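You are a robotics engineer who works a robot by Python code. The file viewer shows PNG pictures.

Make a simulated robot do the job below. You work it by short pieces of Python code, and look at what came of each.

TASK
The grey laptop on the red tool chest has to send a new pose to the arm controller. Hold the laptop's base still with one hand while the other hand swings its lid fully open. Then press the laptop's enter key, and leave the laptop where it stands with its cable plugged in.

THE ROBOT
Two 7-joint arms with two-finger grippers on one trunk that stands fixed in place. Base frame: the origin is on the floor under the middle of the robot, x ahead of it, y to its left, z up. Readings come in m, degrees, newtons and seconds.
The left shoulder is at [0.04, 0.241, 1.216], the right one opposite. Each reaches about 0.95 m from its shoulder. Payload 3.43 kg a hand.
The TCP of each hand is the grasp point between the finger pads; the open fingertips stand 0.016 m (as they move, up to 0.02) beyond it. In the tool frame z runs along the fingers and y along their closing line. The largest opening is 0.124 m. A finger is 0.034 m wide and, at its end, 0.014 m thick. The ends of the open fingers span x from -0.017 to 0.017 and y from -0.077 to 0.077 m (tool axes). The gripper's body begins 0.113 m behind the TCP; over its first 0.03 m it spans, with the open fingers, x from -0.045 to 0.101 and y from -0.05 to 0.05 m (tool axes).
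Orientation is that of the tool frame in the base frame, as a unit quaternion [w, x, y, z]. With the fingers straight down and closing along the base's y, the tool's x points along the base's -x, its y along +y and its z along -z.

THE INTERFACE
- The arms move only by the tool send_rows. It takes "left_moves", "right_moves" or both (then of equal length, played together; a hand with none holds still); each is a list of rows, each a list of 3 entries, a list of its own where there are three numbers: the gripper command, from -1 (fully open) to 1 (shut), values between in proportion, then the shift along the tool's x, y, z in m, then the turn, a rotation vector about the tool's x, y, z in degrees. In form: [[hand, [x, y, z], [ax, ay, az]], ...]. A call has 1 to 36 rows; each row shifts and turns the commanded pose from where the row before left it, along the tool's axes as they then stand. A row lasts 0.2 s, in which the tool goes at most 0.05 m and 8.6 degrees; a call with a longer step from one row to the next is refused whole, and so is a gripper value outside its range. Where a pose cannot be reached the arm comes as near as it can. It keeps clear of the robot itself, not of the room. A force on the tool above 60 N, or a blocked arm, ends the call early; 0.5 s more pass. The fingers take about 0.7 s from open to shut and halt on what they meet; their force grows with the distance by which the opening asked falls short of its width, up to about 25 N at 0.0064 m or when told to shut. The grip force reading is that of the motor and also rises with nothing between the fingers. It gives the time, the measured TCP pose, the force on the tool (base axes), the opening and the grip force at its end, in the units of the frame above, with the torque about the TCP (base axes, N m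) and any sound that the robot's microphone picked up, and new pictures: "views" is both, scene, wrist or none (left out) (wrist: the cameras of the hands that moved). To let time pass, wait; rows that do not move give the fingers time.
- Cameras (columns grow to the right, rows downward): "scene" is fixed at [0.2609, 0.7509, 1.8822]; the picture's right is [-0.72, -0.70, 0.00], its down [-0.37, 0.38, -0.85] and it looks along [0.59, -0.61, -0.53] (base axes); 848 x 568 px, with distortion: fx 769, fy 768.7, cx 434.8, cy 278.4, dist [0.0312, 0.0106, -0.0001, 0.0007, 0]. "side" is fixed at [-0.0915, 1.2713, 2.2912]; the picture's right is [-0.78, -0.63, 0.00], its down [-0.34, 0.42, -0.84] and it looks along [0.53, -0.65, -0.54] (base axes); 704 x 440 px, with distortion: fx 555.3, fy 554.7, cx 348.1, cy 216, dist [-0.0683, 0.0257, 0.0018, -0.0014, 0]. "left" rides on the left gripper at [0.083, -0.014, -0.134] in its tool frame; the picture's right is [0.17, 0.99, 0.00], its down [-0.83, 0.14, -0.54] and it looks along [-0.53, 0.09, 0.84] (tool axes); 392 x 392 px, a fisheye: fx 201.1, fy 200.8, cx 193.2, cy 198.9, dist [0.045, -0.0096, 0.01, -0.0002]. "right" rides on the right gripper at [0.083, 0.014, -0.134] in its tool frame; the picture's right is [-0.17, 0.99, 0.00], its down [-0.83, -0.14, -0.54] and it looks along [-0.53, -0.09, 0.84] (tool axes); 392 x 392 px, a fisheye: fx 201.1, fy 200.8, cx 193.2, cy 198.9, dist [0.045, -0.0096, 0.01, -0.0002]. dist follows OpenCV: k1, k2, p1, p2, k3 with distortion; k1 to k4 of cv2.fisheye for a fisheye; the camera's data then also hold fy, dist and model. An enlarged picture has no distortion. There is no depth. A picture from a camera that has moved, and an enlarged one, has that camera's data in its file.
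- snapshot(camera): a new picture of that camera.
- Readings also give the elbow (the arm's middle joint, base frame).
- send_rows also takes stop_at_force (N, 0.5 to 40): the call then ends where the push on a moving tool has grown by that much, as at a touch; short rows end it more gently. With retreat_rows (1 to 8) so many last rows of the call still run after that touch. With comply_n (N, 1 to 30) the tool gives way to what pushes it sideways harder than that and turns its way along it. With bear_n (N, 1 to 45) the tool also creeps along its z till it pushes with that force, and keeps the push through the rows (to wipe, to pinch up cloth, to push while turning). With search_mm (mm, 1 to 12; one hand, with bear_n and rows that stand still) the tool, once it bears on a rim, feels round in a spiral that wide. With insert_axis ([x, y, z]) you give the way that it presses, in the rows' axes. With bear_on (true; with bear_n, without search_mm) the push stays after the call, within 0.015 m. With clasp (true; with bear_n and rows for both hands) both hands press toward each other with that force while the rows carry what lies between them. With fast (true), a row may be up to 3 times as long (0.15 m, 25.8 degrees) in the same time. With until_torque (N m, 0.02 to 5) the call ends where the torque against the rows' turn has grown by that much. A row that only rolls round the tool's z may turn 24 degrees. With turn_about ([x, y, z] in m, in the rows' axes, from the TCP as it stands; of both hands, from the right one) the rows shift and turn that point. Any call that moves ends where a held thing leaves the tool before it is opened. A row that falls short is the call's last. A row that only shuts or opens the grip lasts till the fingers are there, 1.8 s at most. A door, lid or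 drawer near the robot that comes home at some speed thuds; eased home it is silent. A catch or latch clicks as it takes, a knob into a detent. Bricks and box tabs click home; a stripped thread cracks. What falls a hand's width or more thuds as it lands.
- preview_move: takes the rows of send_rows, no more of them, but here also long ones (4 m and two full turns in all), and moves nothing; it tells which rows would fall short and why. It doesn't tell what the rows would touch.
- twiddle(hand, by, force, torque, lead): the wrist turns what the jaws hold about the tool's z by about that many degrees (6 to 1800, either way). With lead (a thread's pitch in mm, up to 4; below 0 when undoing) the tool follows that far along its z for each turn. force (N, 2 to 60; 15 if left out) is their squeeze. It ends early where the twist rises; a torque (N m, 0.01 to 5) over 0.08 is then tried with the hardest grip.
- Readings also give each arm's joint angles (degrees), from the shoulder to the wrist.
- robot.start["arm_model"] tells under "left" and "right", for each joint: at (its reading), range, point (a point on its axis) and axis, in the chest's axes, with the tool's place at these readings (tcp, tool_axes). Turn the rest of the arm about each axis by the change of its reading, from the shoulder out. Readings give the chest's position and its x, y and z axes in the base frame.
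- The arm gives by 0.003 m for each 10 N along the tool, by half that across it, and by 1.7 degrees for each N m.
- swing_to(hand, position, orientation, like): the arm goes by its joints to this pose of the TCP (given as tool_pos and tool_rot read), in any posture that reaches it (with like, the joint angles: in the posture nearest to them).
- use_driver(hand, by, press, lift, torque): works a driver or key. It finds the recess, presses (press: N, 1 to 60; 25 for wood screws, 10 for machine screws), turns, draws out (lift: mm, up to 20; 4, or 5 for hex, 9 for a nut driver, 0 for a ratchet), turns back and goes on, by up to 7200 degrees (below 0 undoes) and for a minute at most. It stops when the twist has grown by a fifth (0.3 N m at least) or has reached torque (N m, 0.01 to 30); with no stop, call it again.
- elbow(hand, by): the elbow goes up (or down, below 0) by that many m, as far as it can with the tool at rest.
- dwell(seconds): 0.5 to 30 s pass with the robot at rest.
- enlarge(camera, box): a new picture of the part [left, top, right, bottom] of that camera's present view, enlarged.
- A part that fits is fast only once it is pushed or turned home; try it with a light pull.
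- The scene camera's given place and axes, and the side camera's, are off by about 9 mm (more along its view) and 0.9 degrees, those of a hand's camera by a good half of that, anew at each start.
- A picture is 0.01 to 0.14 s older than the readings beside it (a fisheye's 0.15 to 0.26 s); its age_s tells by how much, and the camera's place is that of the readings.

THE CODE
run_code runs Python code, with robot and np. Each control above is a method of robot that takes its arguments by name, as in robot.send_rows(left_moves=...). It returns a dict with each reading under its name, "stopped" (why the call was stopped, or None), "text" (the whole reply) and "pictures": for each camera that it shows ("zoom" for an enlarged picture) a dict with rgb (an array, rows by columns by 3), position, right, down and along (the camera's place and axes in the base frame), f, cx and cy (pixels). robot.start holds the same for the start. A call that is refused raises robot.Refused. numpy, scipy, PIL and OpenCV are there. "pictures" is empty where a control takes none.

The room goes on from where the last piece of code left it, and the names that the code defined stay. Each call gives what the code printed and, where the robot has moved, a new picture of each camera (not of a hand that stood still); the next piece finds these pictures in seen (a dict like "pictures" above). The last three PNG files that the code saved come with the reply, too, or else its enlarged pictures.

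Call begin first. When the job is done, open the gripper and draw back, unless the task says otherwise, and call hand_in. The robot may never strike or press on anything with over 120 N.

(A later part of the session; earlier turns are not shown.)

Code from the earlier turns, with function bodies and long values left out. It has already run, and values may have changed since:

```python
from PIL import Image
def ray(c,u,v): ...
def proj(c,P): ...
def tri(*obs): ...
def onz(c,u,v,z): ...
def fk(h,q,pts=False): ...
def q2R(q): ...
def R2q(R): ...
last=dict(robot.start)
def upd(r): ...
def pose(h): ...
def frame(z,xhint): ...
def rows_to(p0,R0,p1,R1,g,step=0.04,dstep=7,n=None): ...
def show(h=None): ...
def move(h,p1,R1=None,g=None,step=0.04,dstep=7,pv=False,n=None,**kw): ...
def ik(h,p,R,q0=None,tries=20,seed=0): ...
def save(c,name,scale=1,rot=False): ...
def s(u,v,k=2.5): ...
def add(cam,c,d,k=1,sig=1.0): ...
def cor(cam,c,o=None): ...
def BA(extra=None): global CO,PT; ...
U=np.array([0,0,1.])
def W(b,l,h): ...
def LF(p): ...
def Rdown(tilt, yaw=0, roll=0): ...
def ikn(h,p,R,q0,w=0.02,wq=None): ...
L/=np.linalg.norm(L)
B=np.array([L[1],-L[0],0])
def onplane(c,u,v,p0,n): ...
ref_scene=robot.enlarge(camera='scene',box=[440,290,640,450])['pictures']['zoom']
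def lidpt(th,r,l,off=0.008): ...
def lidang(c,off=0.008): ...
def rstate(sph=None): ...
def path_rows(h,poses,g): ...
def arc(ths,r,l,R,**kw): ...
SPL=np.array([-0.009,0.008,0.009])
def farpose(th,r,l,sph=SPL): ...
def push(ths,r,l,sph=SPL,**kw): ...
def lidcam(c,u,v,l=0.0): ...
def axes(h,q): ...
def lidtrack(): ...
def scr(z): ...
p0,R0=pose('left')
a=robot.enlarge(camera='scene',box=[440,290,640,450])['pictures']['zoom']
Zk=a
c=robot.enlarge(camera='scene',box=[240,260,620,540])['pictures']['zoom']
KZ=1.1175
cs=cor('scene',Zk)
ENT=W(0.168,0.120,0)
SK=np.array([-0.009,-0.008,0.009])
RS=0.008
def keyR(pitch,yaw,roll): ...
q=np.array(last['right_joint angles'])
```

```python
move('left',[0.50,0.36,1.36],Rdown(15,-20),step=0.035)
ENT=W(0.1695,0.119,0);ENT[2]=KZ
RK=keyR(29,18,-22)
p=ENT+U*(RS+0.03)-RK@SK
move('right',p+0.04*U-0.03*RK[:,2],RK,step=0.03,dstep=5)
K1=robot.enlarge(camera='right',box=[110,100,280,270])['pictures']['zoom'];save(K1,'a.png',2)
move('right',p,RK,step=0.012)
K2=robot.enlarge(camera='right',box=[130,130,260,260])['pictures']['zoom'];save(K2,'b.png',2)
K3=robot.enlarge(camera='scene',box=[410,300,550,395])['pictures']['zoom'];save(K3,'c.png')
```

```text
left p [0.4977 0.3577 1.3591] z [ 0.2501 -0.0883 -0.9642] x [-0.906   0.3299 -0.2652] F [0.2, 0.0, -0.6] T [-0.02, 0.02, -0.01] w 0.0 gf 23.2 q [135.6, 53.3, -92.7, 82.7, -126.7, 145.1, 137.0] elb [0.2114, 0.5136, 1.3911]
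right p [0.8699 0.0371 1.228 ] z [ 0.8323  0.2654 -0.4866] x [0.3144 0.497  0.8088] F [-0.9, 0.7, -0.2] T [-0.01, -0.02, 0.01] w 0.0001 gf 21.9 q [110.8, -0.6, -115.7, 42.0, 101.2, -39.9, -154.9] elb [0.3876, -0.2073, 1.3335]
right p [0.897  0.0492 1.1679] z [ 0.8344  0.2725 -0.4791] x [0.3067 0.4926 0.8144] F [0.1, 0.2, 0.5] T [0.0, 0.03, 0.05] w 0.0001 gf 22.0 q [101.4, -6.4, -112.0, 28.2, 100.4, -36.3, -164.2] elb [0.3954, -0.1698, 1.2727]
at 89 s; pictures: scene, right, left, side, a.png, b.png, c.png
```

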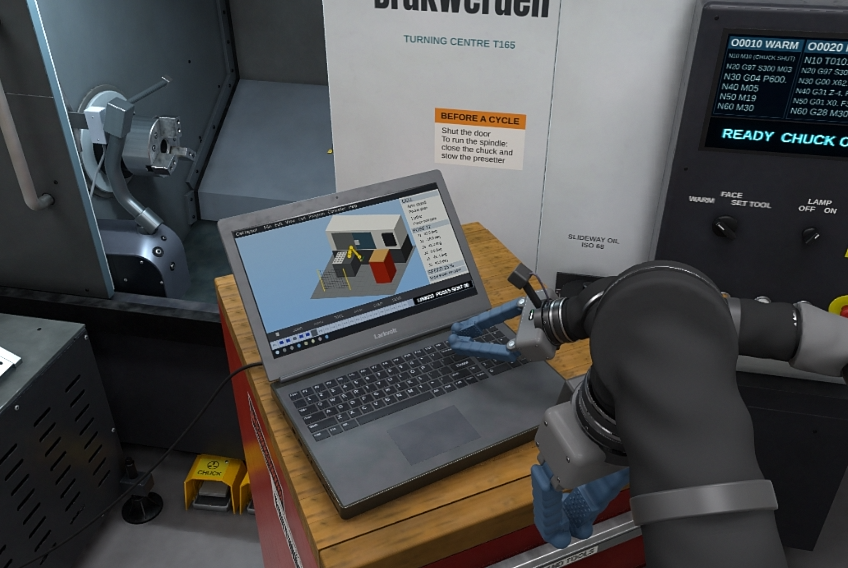

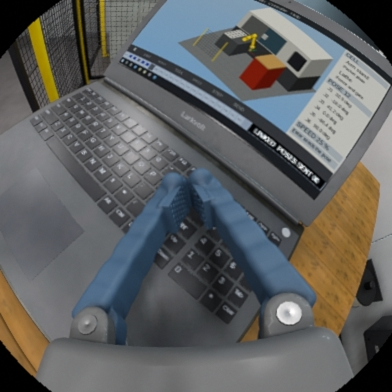

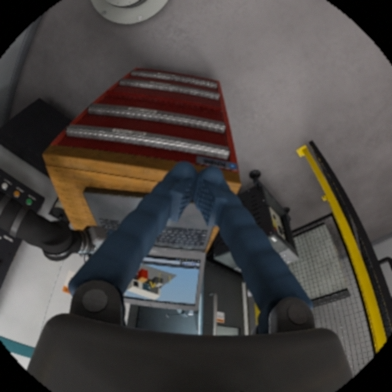

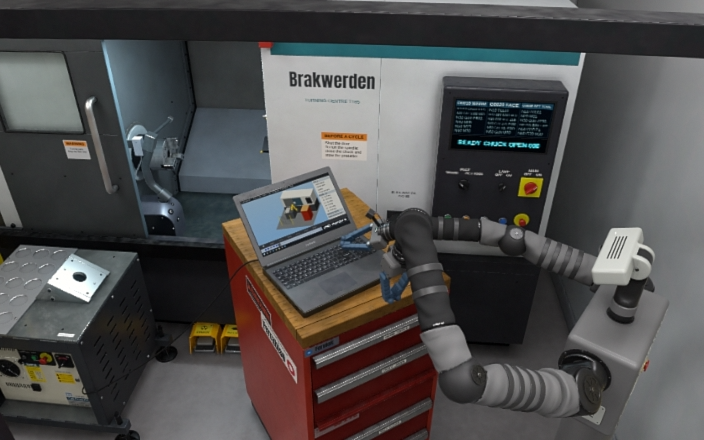

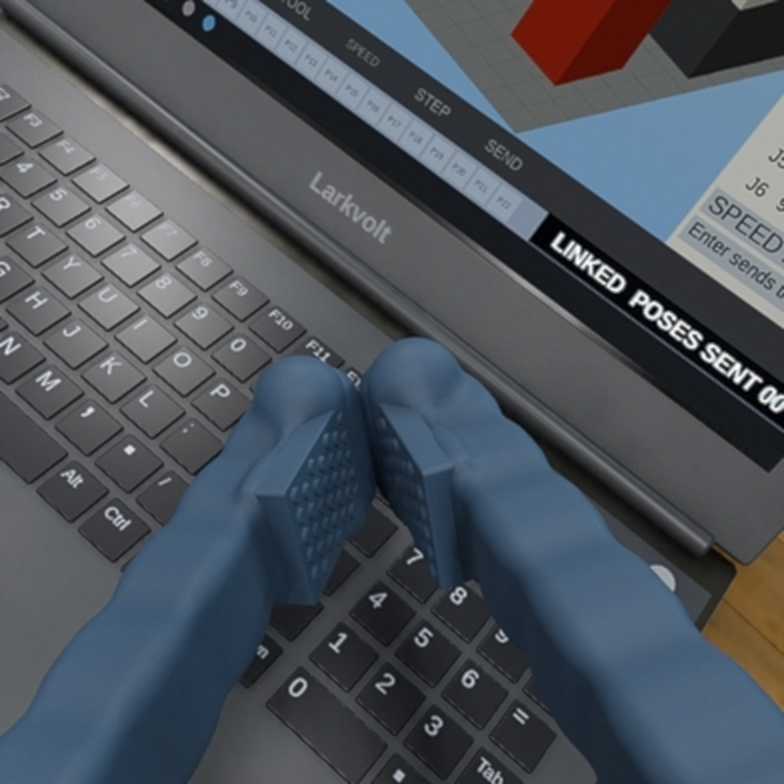

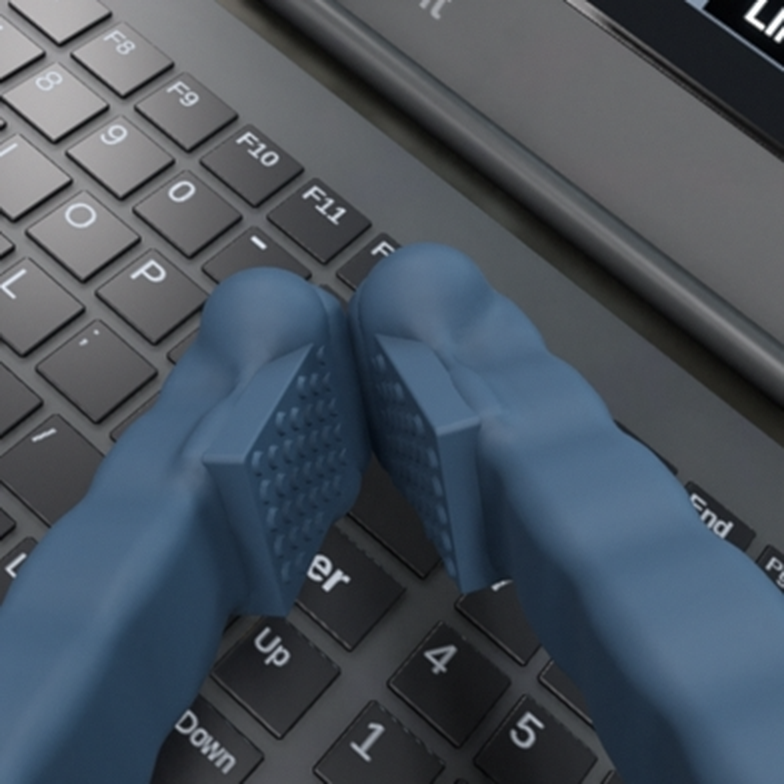

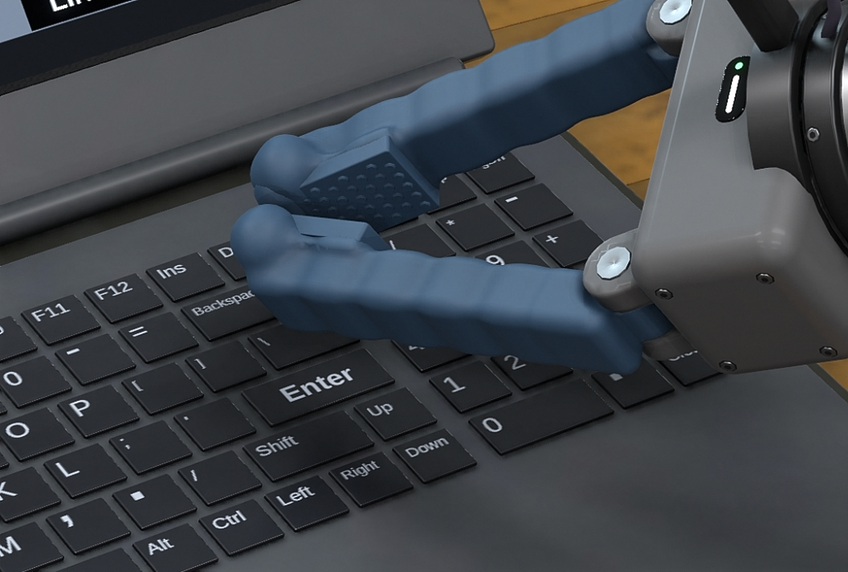

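```python
c2=cor('right',K2);c3=cor('scene',K3)
p0,R0=pose('right')
def T2(a,b):return tri((c2,*s(*a,2)),(c3,*b))
uL,e1=T2((263,330),(263,237));uR,e2=T2((424,308),(283,166))
print('spheres tool',R0.T@(uL-p0),e1,R0.T@(uR-p0),e2)
print('radius',63/2/K2['f']*np.linalg.norm(uL-c2['position']),32/K3['f']*np.linalg.norm(uL-c3['position']))
pts={}
for n,a,b in [('entBR',(403,592),(367,346)),('entFR',(357,647),(396,378)),('1BL',(373,702),(430,378)),('P_FL',(97,290),(85,436)),('P_FR',(158,340),(136,417)),('UpFR',(284,736),(437,420))]:
    q,e=T2(a,b);pts[n]=q;print(n,LF(q),e)
kz=np.mean([v[2] for v in pts.values()]);print(kz)
for uv in [(367,346),(396,378),(268,422),(242,388)]:print(LF(onz(c3,*uv,kz)))
for uv in [(403,592),(357,647)]:print(LF(onz(c2,*s(*uv,2),kz)))
print('model lower sphere',LF(p0+R0@SK))
tl=R0.T@(uL-p0);print('mirrored',LF(p0+R0@(tl*[-1,1,1])))
```

```text
spheres tool [ 0.0166 -0.014   0.0046] [0.0003 0.0003] [0.0163 0.0083 0.0051] [0.0005 0.0005]
radius 0.008727548993134469 0.008093069398587777
entBR [0.173  0.1026 0.0053] [0.0005 0.0005]
entFR [0.1602 0.1019 0.0035] [0.0009 0.0009]
1BL [0.1553 0.0941 0.0037] [0.0004 0.0004]
P_FL [0.1783 0.1839 0.0041] [0.0007 0.0007]
P_FR [0.1791 0.1685 0.0035] [0.0006 0.0006]
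UpFR [0.1411 0.1012 0.0028] [0.0007 0.0007]
1.1207276005733957
[0.1741 0.1014 0.0038]
[0.159  0.1017 0.0038]
[0.1598 0.1399 0.0038]
[0.175  0.1388 0.0038]
[0.174  0.103  0.0038]
[0.1608 0.1025 0.0038]
model lower sphere [0.17   0.1217 0.0367]
mirrored [0.1616 0.1192 0.0306]
at 89 s; pictures: none, as the robot has not moved
```

```python
from PIL import ImageDraw
Fz=robot.enlarge(camera='scene',box=[500,460,640,560])['pictures']['zoom']
def overlay(cam,c,h,name,k=1,sph=(0.0125,0.010,0.007),rad=0.0085,extra=None):
    im=Image.fromarray(np.asarray(c['rgb']).astype(np.uint8));im=im.resize((int(im.width*k),int(im.height*k)),Image.LANCZOS);d=ImageDraw.Draw(im)
    cc=cor(cam,c);p,R=pose(h)
    for sx in(-1,1):
        for sy in(-1,1):
            P=p+R@(np.array(sph)*[sx,sy,1]);u,v=(proj(cc,P)[0]+.5)*k-.5;rr=rad*c['f']*k/((P-cc['position'])@cc['along'])
            d.ellipse([u-rr,v-rr,u+rr,v+rr],outline='red' if sx<0 else 'yellow')
    if extra is not None:
        for P in extra:
            u,v=(proj(cc,P)[0]+.5)*k-.5;d.ellipse([u-3,v-3,u+3,v+3],outline='lime')
    im.save(name)
overlay('scene',Fz,'left','a.png',1.3)
overlay('scene',K3,'right','b.png',1.3)
overlay('right',K2,'right','c.png',2.3)
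```

```text
at 89 s; pictures: a.png, b.png, c.png
```

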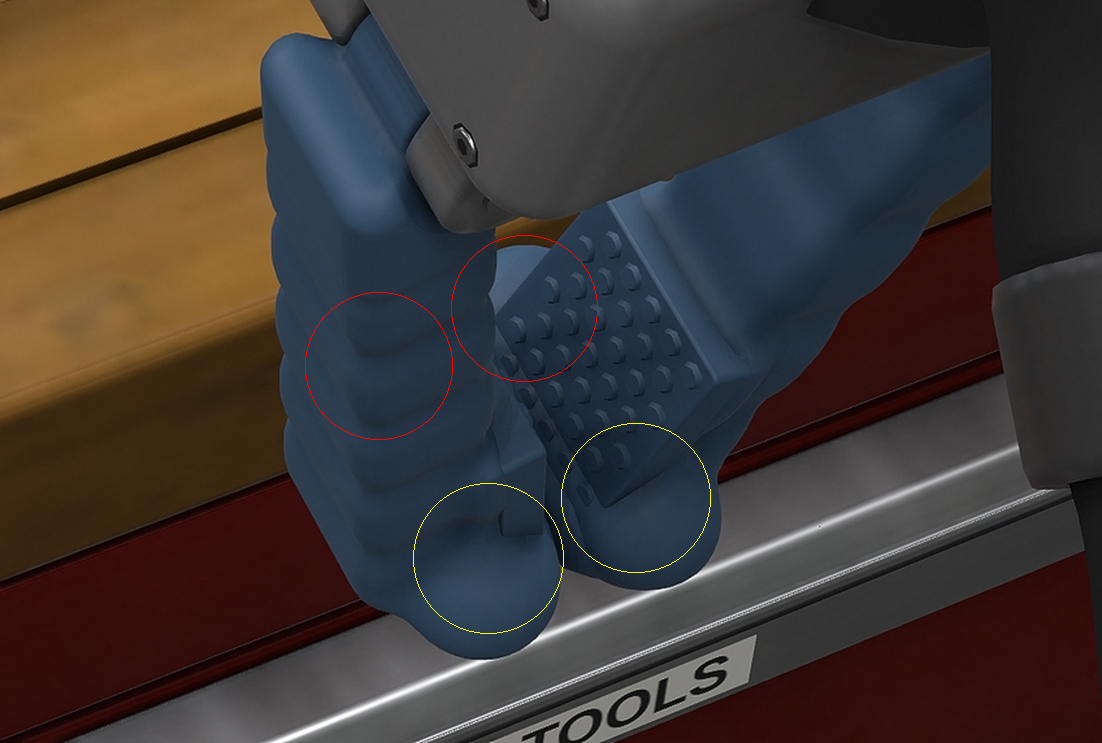

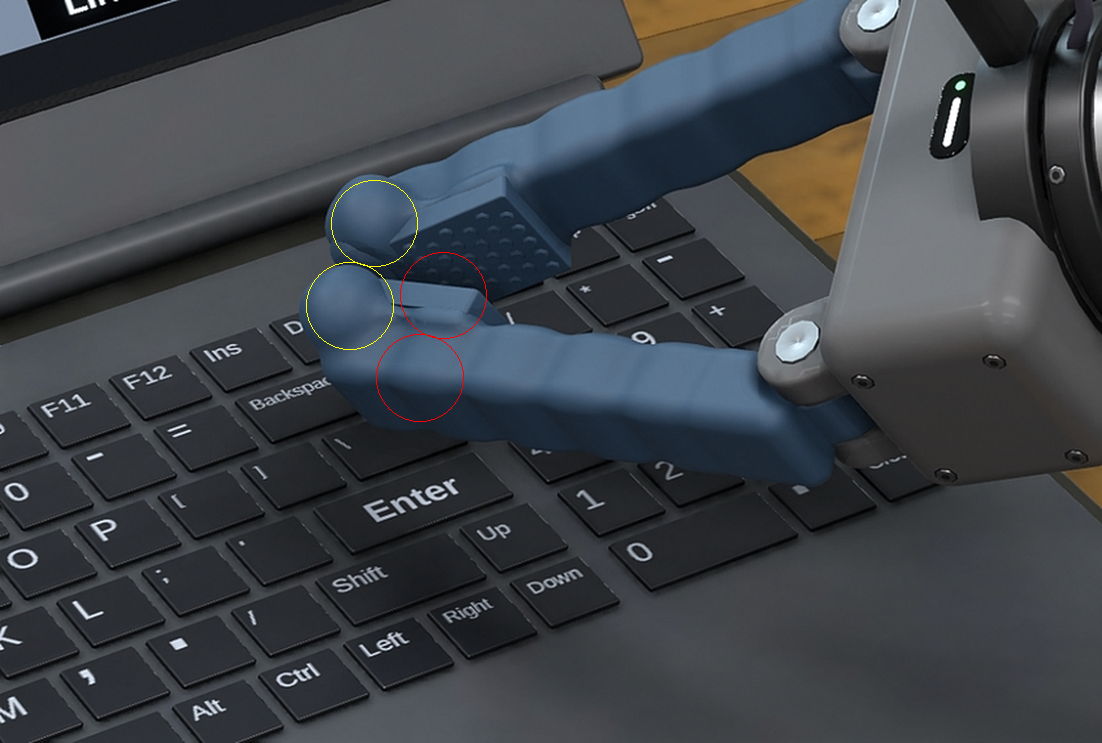

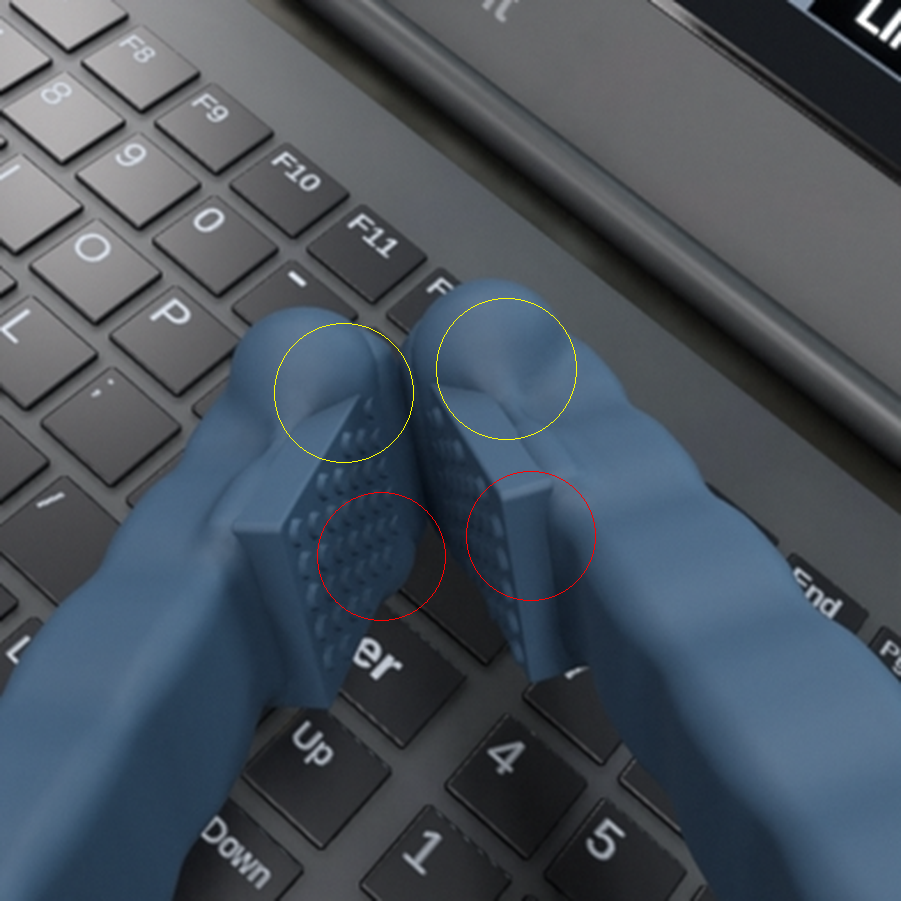

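```python
SV=np.array([-0.013,-0.011,0.007]);RV=0.0085
KEY=W(0.1698,0.1185,0.0009)
RK=keyR(28,18,-20)
def keypose(hh): return KEY-0.0015*B+U*(RV+hh)-RK@SV
move('right',keypose(-0.006),RK,pv=True)
move('right',keypose(0.016),RK,step=0.006)
move('right',keypose(0.008),RK,step=0.003)
p0,R0=pose('right');print('low end',LF(p0+R0@SV),'want',LF(keypose(0.008)+RK@SV))
K4=robot.enlarge(camera='right',box=[130,130,260,260])['pictures']['zoom'];save(K4,'b.png',2)
K5=robot.enlarge(camera='scene',box=[410,315,550,410])['pictures']['zoom'];save(K5,'c.png')
```

```text
every row is in reach
right p [0.8977 0.0465 1.1597] z [ 0.8377  0.2729 -0.4732] x [0.3164 0.4637 0.8276] F [1.1, 0.1, -0.9] T [0.0, 0.0, 0.01] w 0.0001 gf 21.7 q [101.4, -5.4, -113.6, 30.6, 98.0, -34.5, -159.5] elb [0.3957, -0.1754, 1.2761]
right p [0.8986 0.0448 1.1522] z [ 0.8417  0.2748 -0.4648] x [0.3102 0.4585 0.8328] F [0.4, 1.1, -0.7] T [-0.04, -0.02, -0.02] w 0.0001 gf 21.5 q [100.8, -5.0, -114.3, 31.3, 96.4, -33.0, -158.2] elb [0.3982, -0.182, 1.2721]
low end [0.1687 0.1173 0.0179] want [0.1683 0.1185 0.0174]
at 91 s; pictures: scene, right, side, b.png, c.png
```

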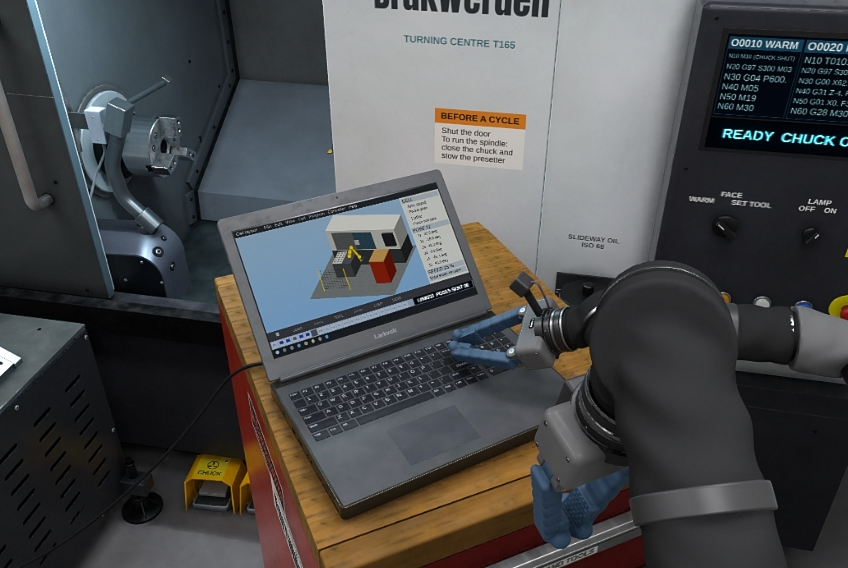

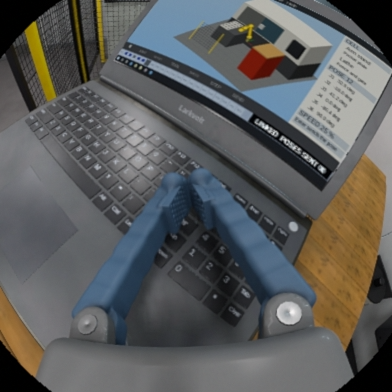

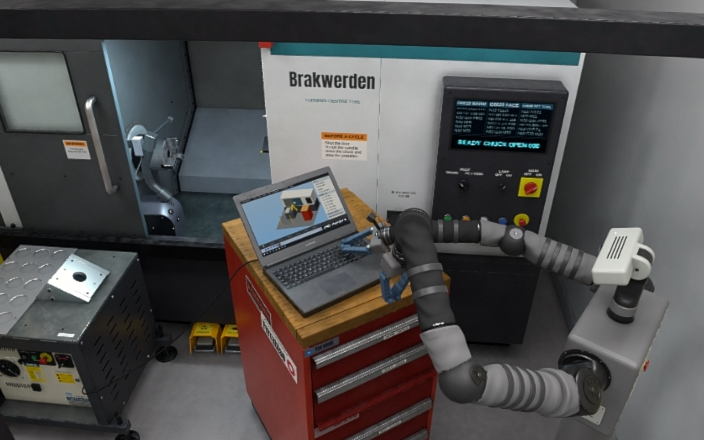

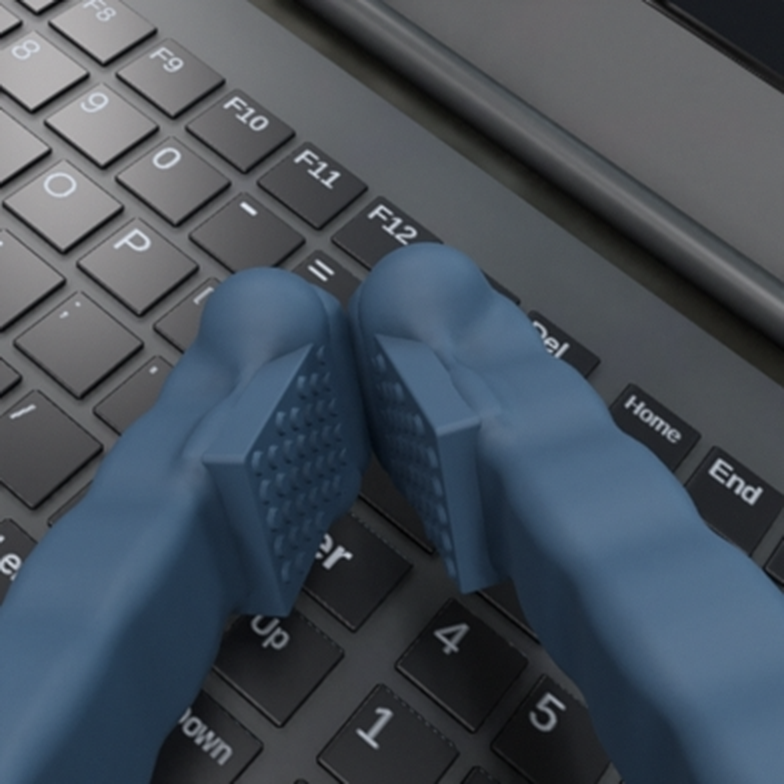

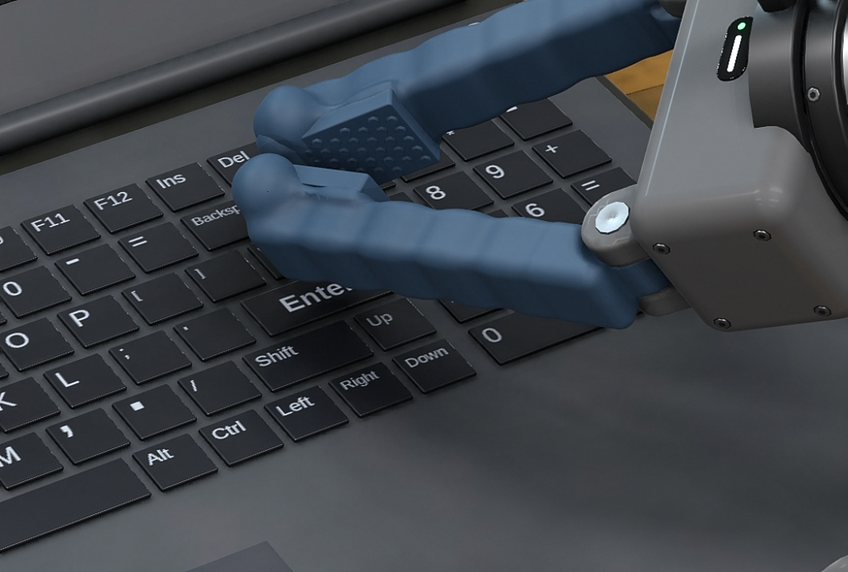

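```python
c2=cor('right',K4);c3=cor('scene',K5);p0,R0=pose('right')
uL,e=T2((263,330),(265,186));low=uL-0.026*R0[:,0]
kc=np.mean([onz(c3,268,335,kz),onz(c2,*s(410,568,2),kz)],0)
print('low',LF(low),'key',LF(kc),e)
assert np.abs((LF(low)-LF(kc))[:2]).max()<0.004
dn=(R0.T@(-U)*0.001).tolist();up=(R0.T@U*0.005).tolist()
r=upd(robot.send_rows(right_moves=[[1,dn,[0,0,0]]]*15+[[1,up,[0,0,0]]]*3,stop_at_force=3.5,retreat_rows=3))
print(r['text']);p0,R0=pose('right');print(LF(p0+R0@SV))
z=robot.enlarge(camera='scene',box=[380,250,540,390])['pictures']['zoom'];save(z,'a.png')
```

```text
low [0.1672 0.1207 0.0193] key [0.1666 0.1207 0.0038] [0. 0.]
time: 95.4
left_tool_pos: [0.4973, 0.3595, 1.3604]
left_tool_rot: [0.131, 0.174, 0.976, -0.022]
left_ft_force: [-0.9, 0.0, -0.1]
left_torque: [0.0, -0.01, 0.0]
left_width: 0.0
left_gripper_force: 23.5
left_joint angles: [135.7, 53.2, -93.0, 82.4, -126.8, 145.2, 136.7]
left_elbow: [0.2137, 0.5159, 1.3906]
right_tool_pos: [0.8986, 0.0449, 1.1525]
right_tool_rot: [0.008, 0.809, 0.278, 0.517]
right_ft_force: [0.2, -0.4, 0.1]
right_torque: [0.02, -0.02, -0.02]
right_width: 0.0001
right_gripper_force: 22.0
right_joint angles: [101.4, -5.4, -116.7, 31.1, 98.8, -32.2, -158.6]
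right_elbow: [0.3981, -0.1791, 1.272]
right joints allow a turn about the tool's z of: [340.0, -10.0]
chest position: [0.0005, -0.0006, 1.2158]
chest axes: [[1.0, 0.0, 0.0], [0.0, 1.0, 0.0], [0.0, 0.0, 1.0]]
heard: click
[0.1686 0.1174 0.0182]
at 95 s; pictures: scene, side, a.png
```

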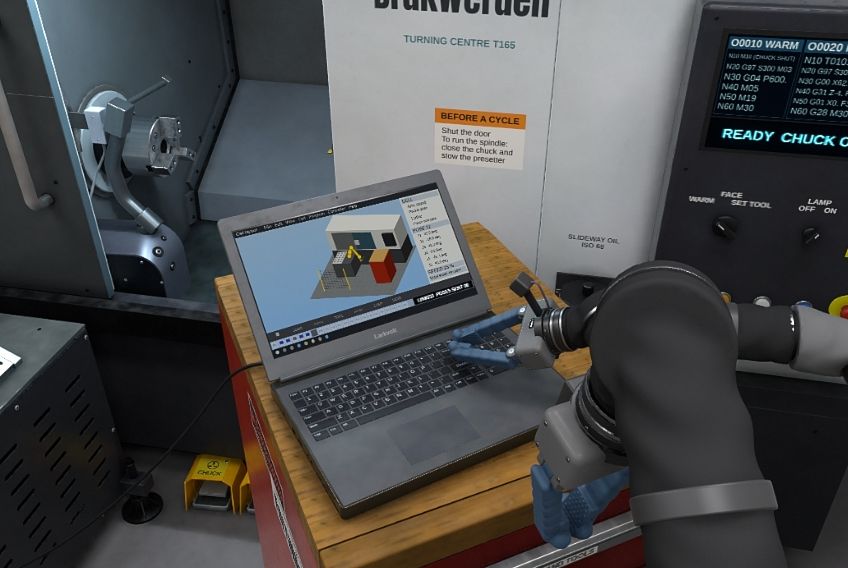

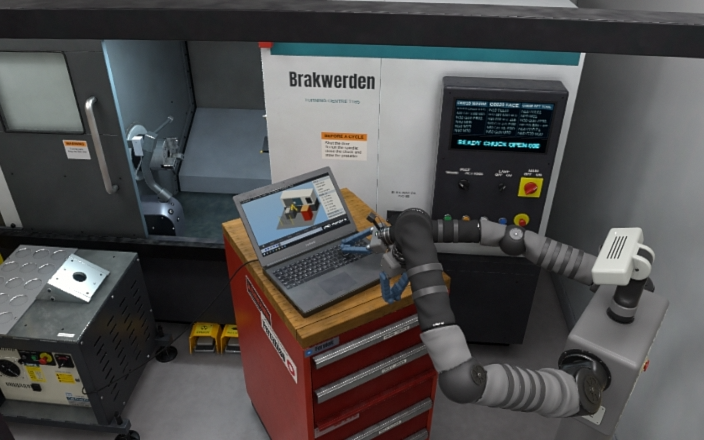

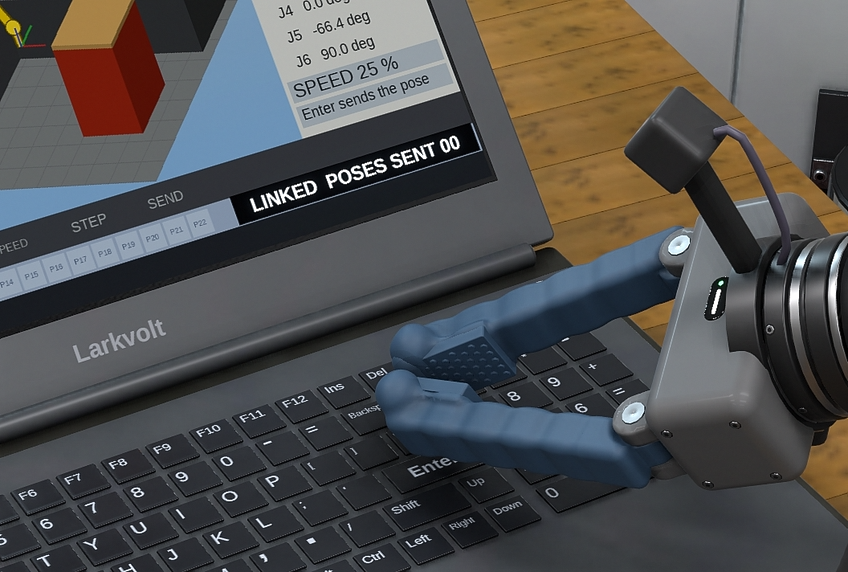

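```python
r=upd(robot.dwell(seconds=4));print(r['text'][-300:])
z=robot.enlarge(camera='scene',box=[380,250,540,390])['pictures']['zoom'];save(z,'a.png')
z=robot.enlarge(camera='right',box=[110,0,392,230])['pictures']['zoom'];save(z,'b.png',2)
```

```text
6, -0.06]
right_torque: [0.03, 0.01, 0.0]
right_width: 0.0001
right_gripper_force: 21.7
right_joint angles: [101.4, -5.4, -116.7, 31.2, 98.8, -32.1, -158.6]
right_elbow: [0.3981, -0.1791, 1.272]
chest position: [0.0005, -0.0006, 1.2158]
chest axes: [[1.0, 0.0, 0.0], [0.0, 1.0, 0.0], [0.0, 0.0, 1.0]]
at 99 s; pictures: scene, side, a.png, b.png
```

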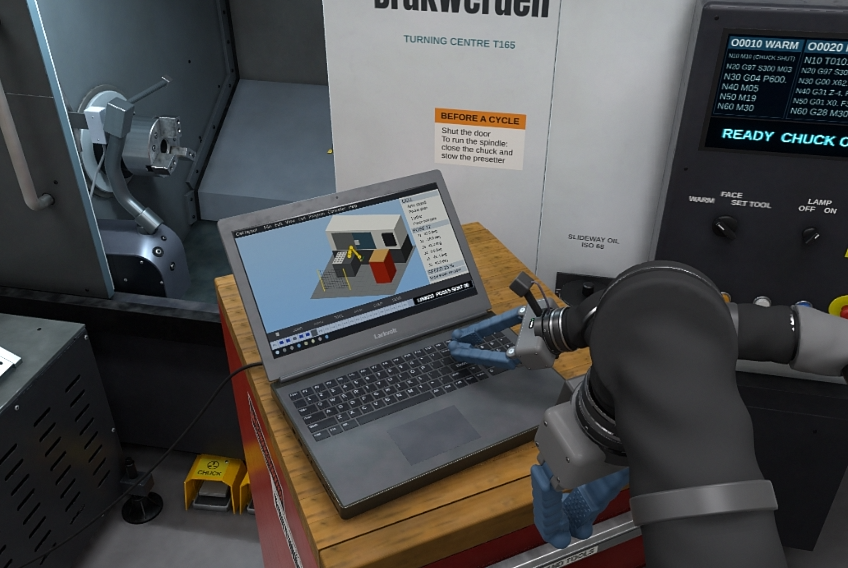

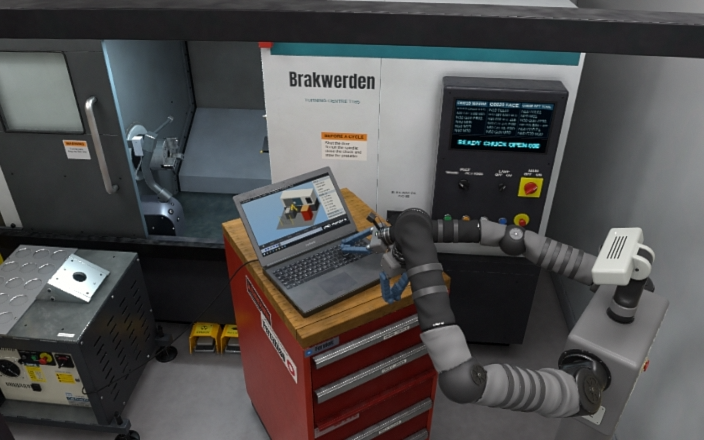

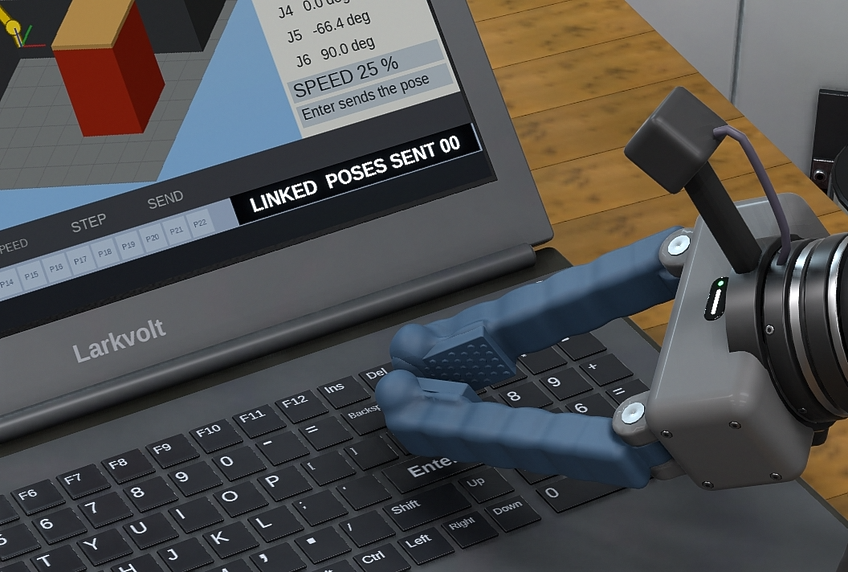

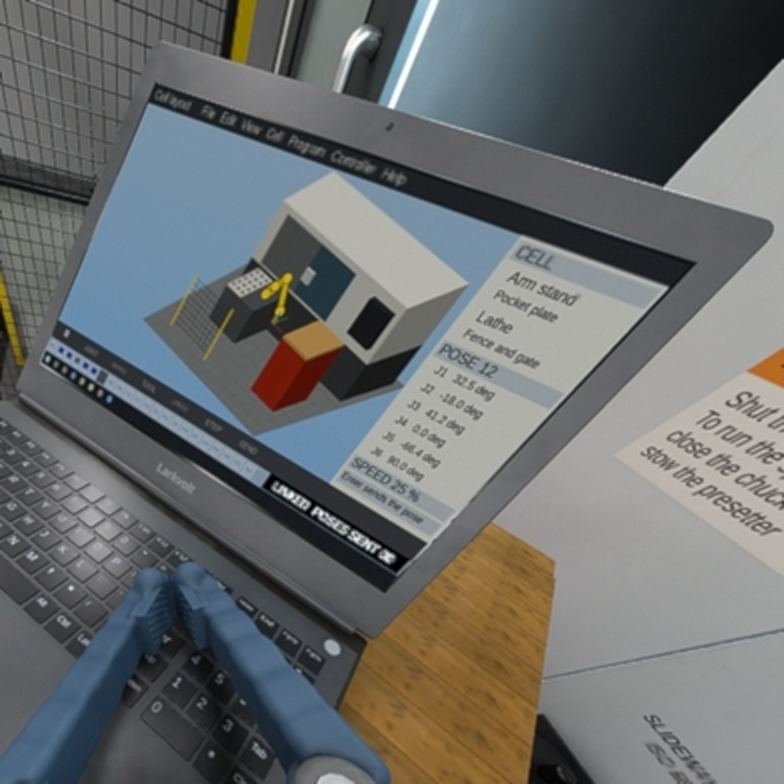

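```python
p0,R0=pose('right')
dn=(R0.T@(-U)*0.001).tolist()
r=upd(robot.send_rows(right_moves=[[1,dn,[0,0,0]]]*8+[[1,[0,0,0],[0,0,0]]]*3,stop_at_force=3));print(r['stopped'],r.get('right_mean force'),'heard' in r['text'])
p0,R0=pose('right');print(LF(p0+R0@SV),LF(p0))
z=robot.enlarge(camera='scene',box=[430,330,510,384])['pictures']['zoom'];save(z,'a.png')
z=robot.enlarge(camera='right',box=[150,165,240,255])['pictures']['zoom'];save(z,'b.png',2)
```

```text
None [0.16, -0.35, -0.01] False
[0.1679 0.1197 0.0076] [0.1722 0.1155 0.025 ]
at 102 s; pictures: scene, right, side, a.png, b.png
```

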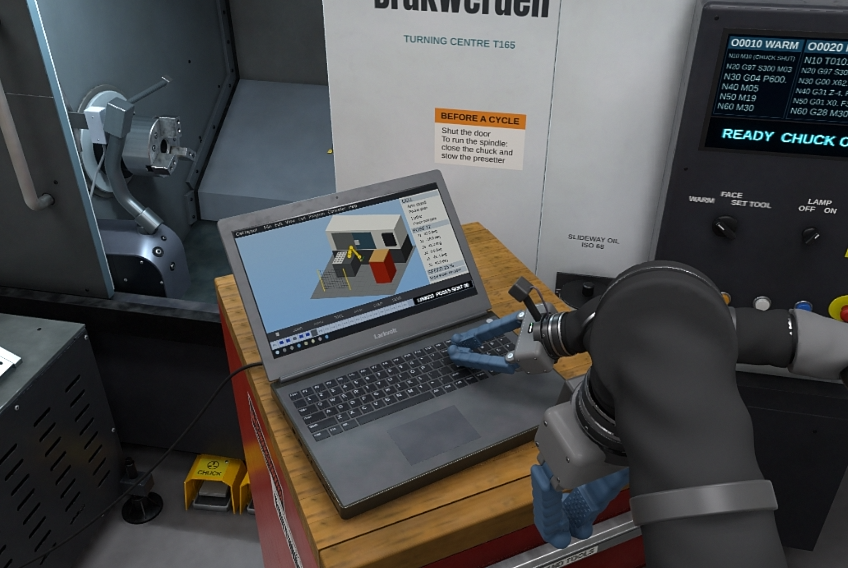

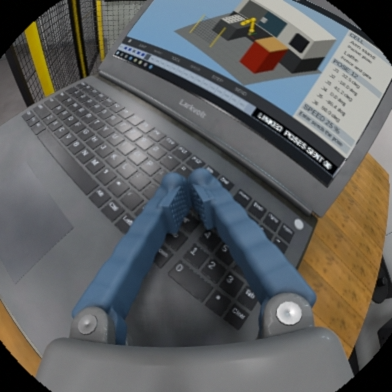

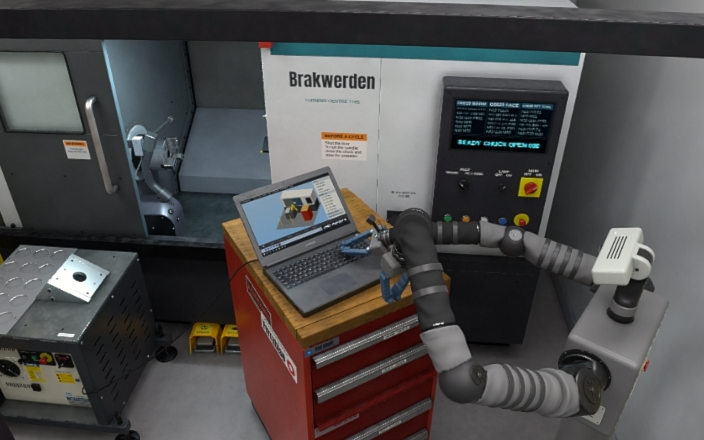

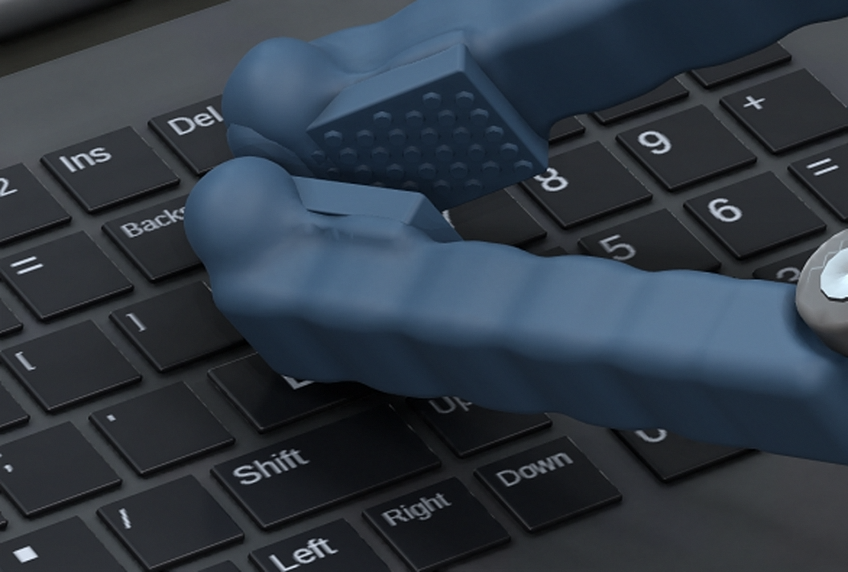

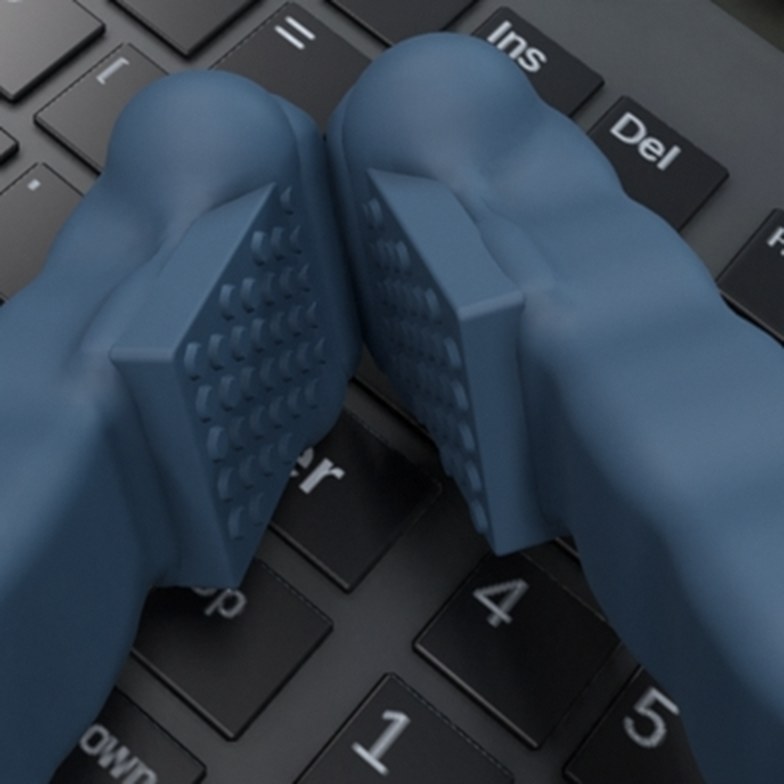

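```python
p0,R0=pose('right')
dn=(R0.T@(-U)*0.001).tolist();up=(R0.T@U*0.005).tolist()
t0=last['time']
r=upd(robot.send_rows(right_moves=[[1,dn,[0,0,0]]]*11+[[1,[0,0,0],[0,0,0]]]+[[1,up,[0,0,0]]]*4,stop_at_force=4,retreat_rows=5))
print(r['text'][-420:],r['time']-t0);p0,R0=pose('right');print(LF(p0+R0@SV),LF(p0))
z=robot.enlarge(camera='scene',box=[380,250,540,390])['pictures']['zoom'];save(z,'a.png')
```

```text
, 0.4]
right_torque: [0.02, -0.02, -0.02]
right_width: 0.0001
right_gripper_force: 22.1
right_joint angles: [101.2, -5.7, -114.6, 30.0, 98.8, -33.4, -160.0]
right_elbow: [0.3945, -0.1763, 1.2738]
right joints allow a turn about the tool's z of: [340.0, -10.0]
a touch in row 10; it went on from row 12
chest position: [0.0005, -0.0006, 1.2158]
chest axes: [[1.0, 0.0, 0.0], [0.0, 1.0, 0.0], [0.0, 0.0, 1.0]]
heard: click 3.8999999999999915
[0.1676 0.1185 0.0237] [0.1719 0.1143 0.0411]
at 106 s; pictures: scene, right, side, a.png
```

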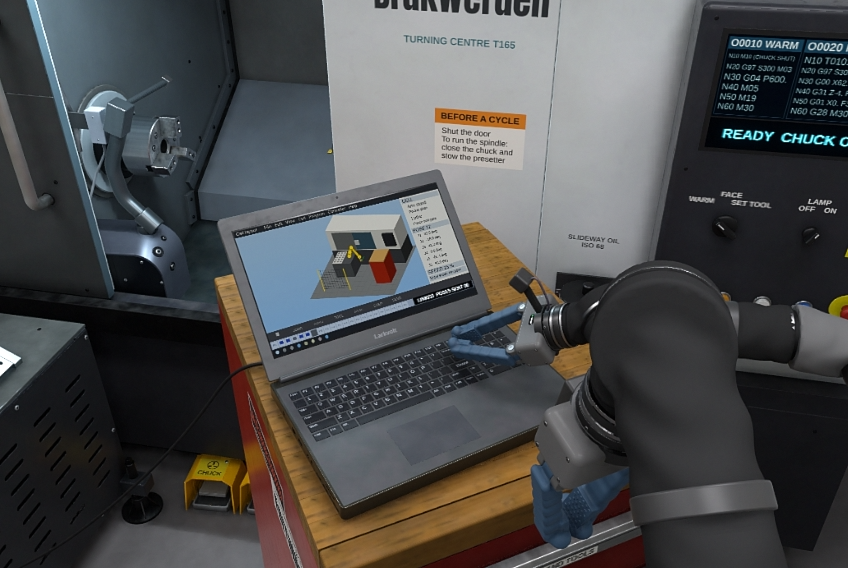

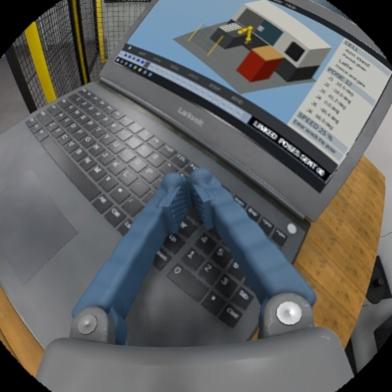

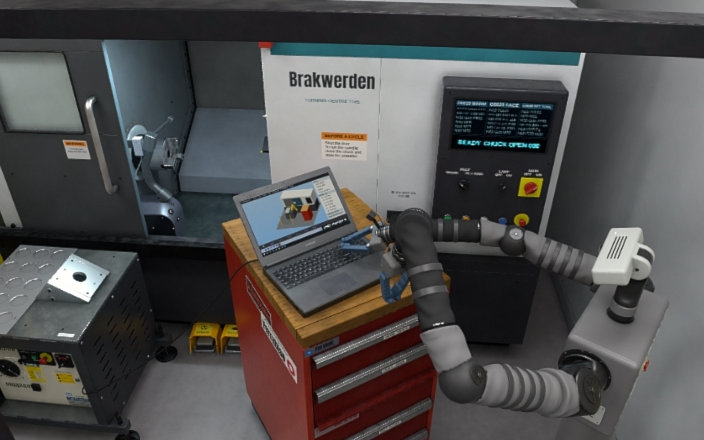

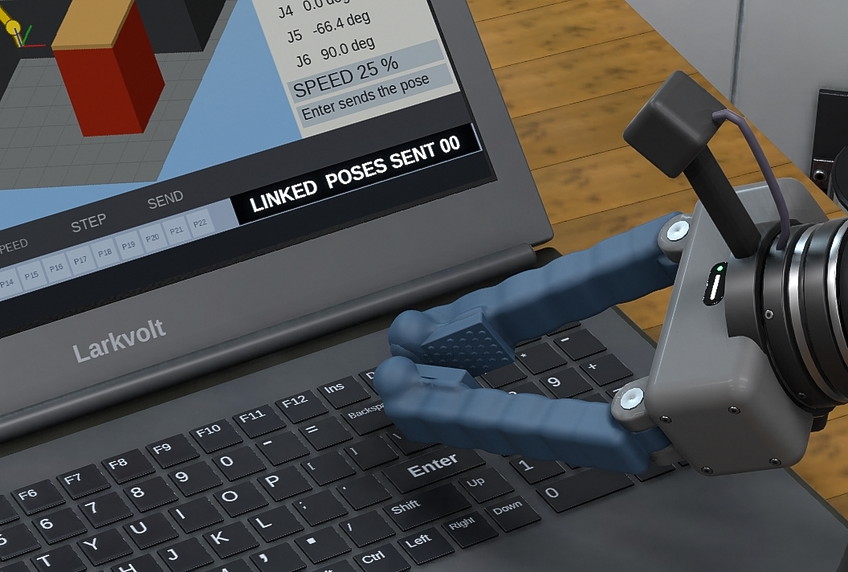

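```python
pHover,RHover=pose('right')
r=upd(robot.dwell(seconds=8));print('heard' in r['text'])
move('right',pHover-0.05*RHover[:,2]+0.03*U+0.015*B-0.03*L,RHover,step=0.015)
z=robot.enlarge(camera='scene',box=[430,335,500,382])['pictures']['zoom'];save(z,'a.png');E0=z
z=robot.enlarge(camera='scene',box=[210,160,510,370])['pictures']['zoom'];save(z,'b.png')
z=robot.enlarge(camera='right',box=[80,100,240,260])['pictures']['zoom'];save(z,'c.png',2)
```

```text
False
right p [ 0.8643 -0.0005  1.2092] z [ 0.8412  0.2756 -0.4651] x [0.3095 0.4598 0.8323] F [0.2, -0.1, 0.3] T [-0.01, 0.0, 0.01] w 0.0001 gf 21.5 q [113.3, 6.8, -120.6, 54.4, 92.0, -33.5, -143.5] elb [0.3824, -0.2592, 1.3469]
at 115 s; pictures: scene, right, side, a.png, b.png, c.png
```

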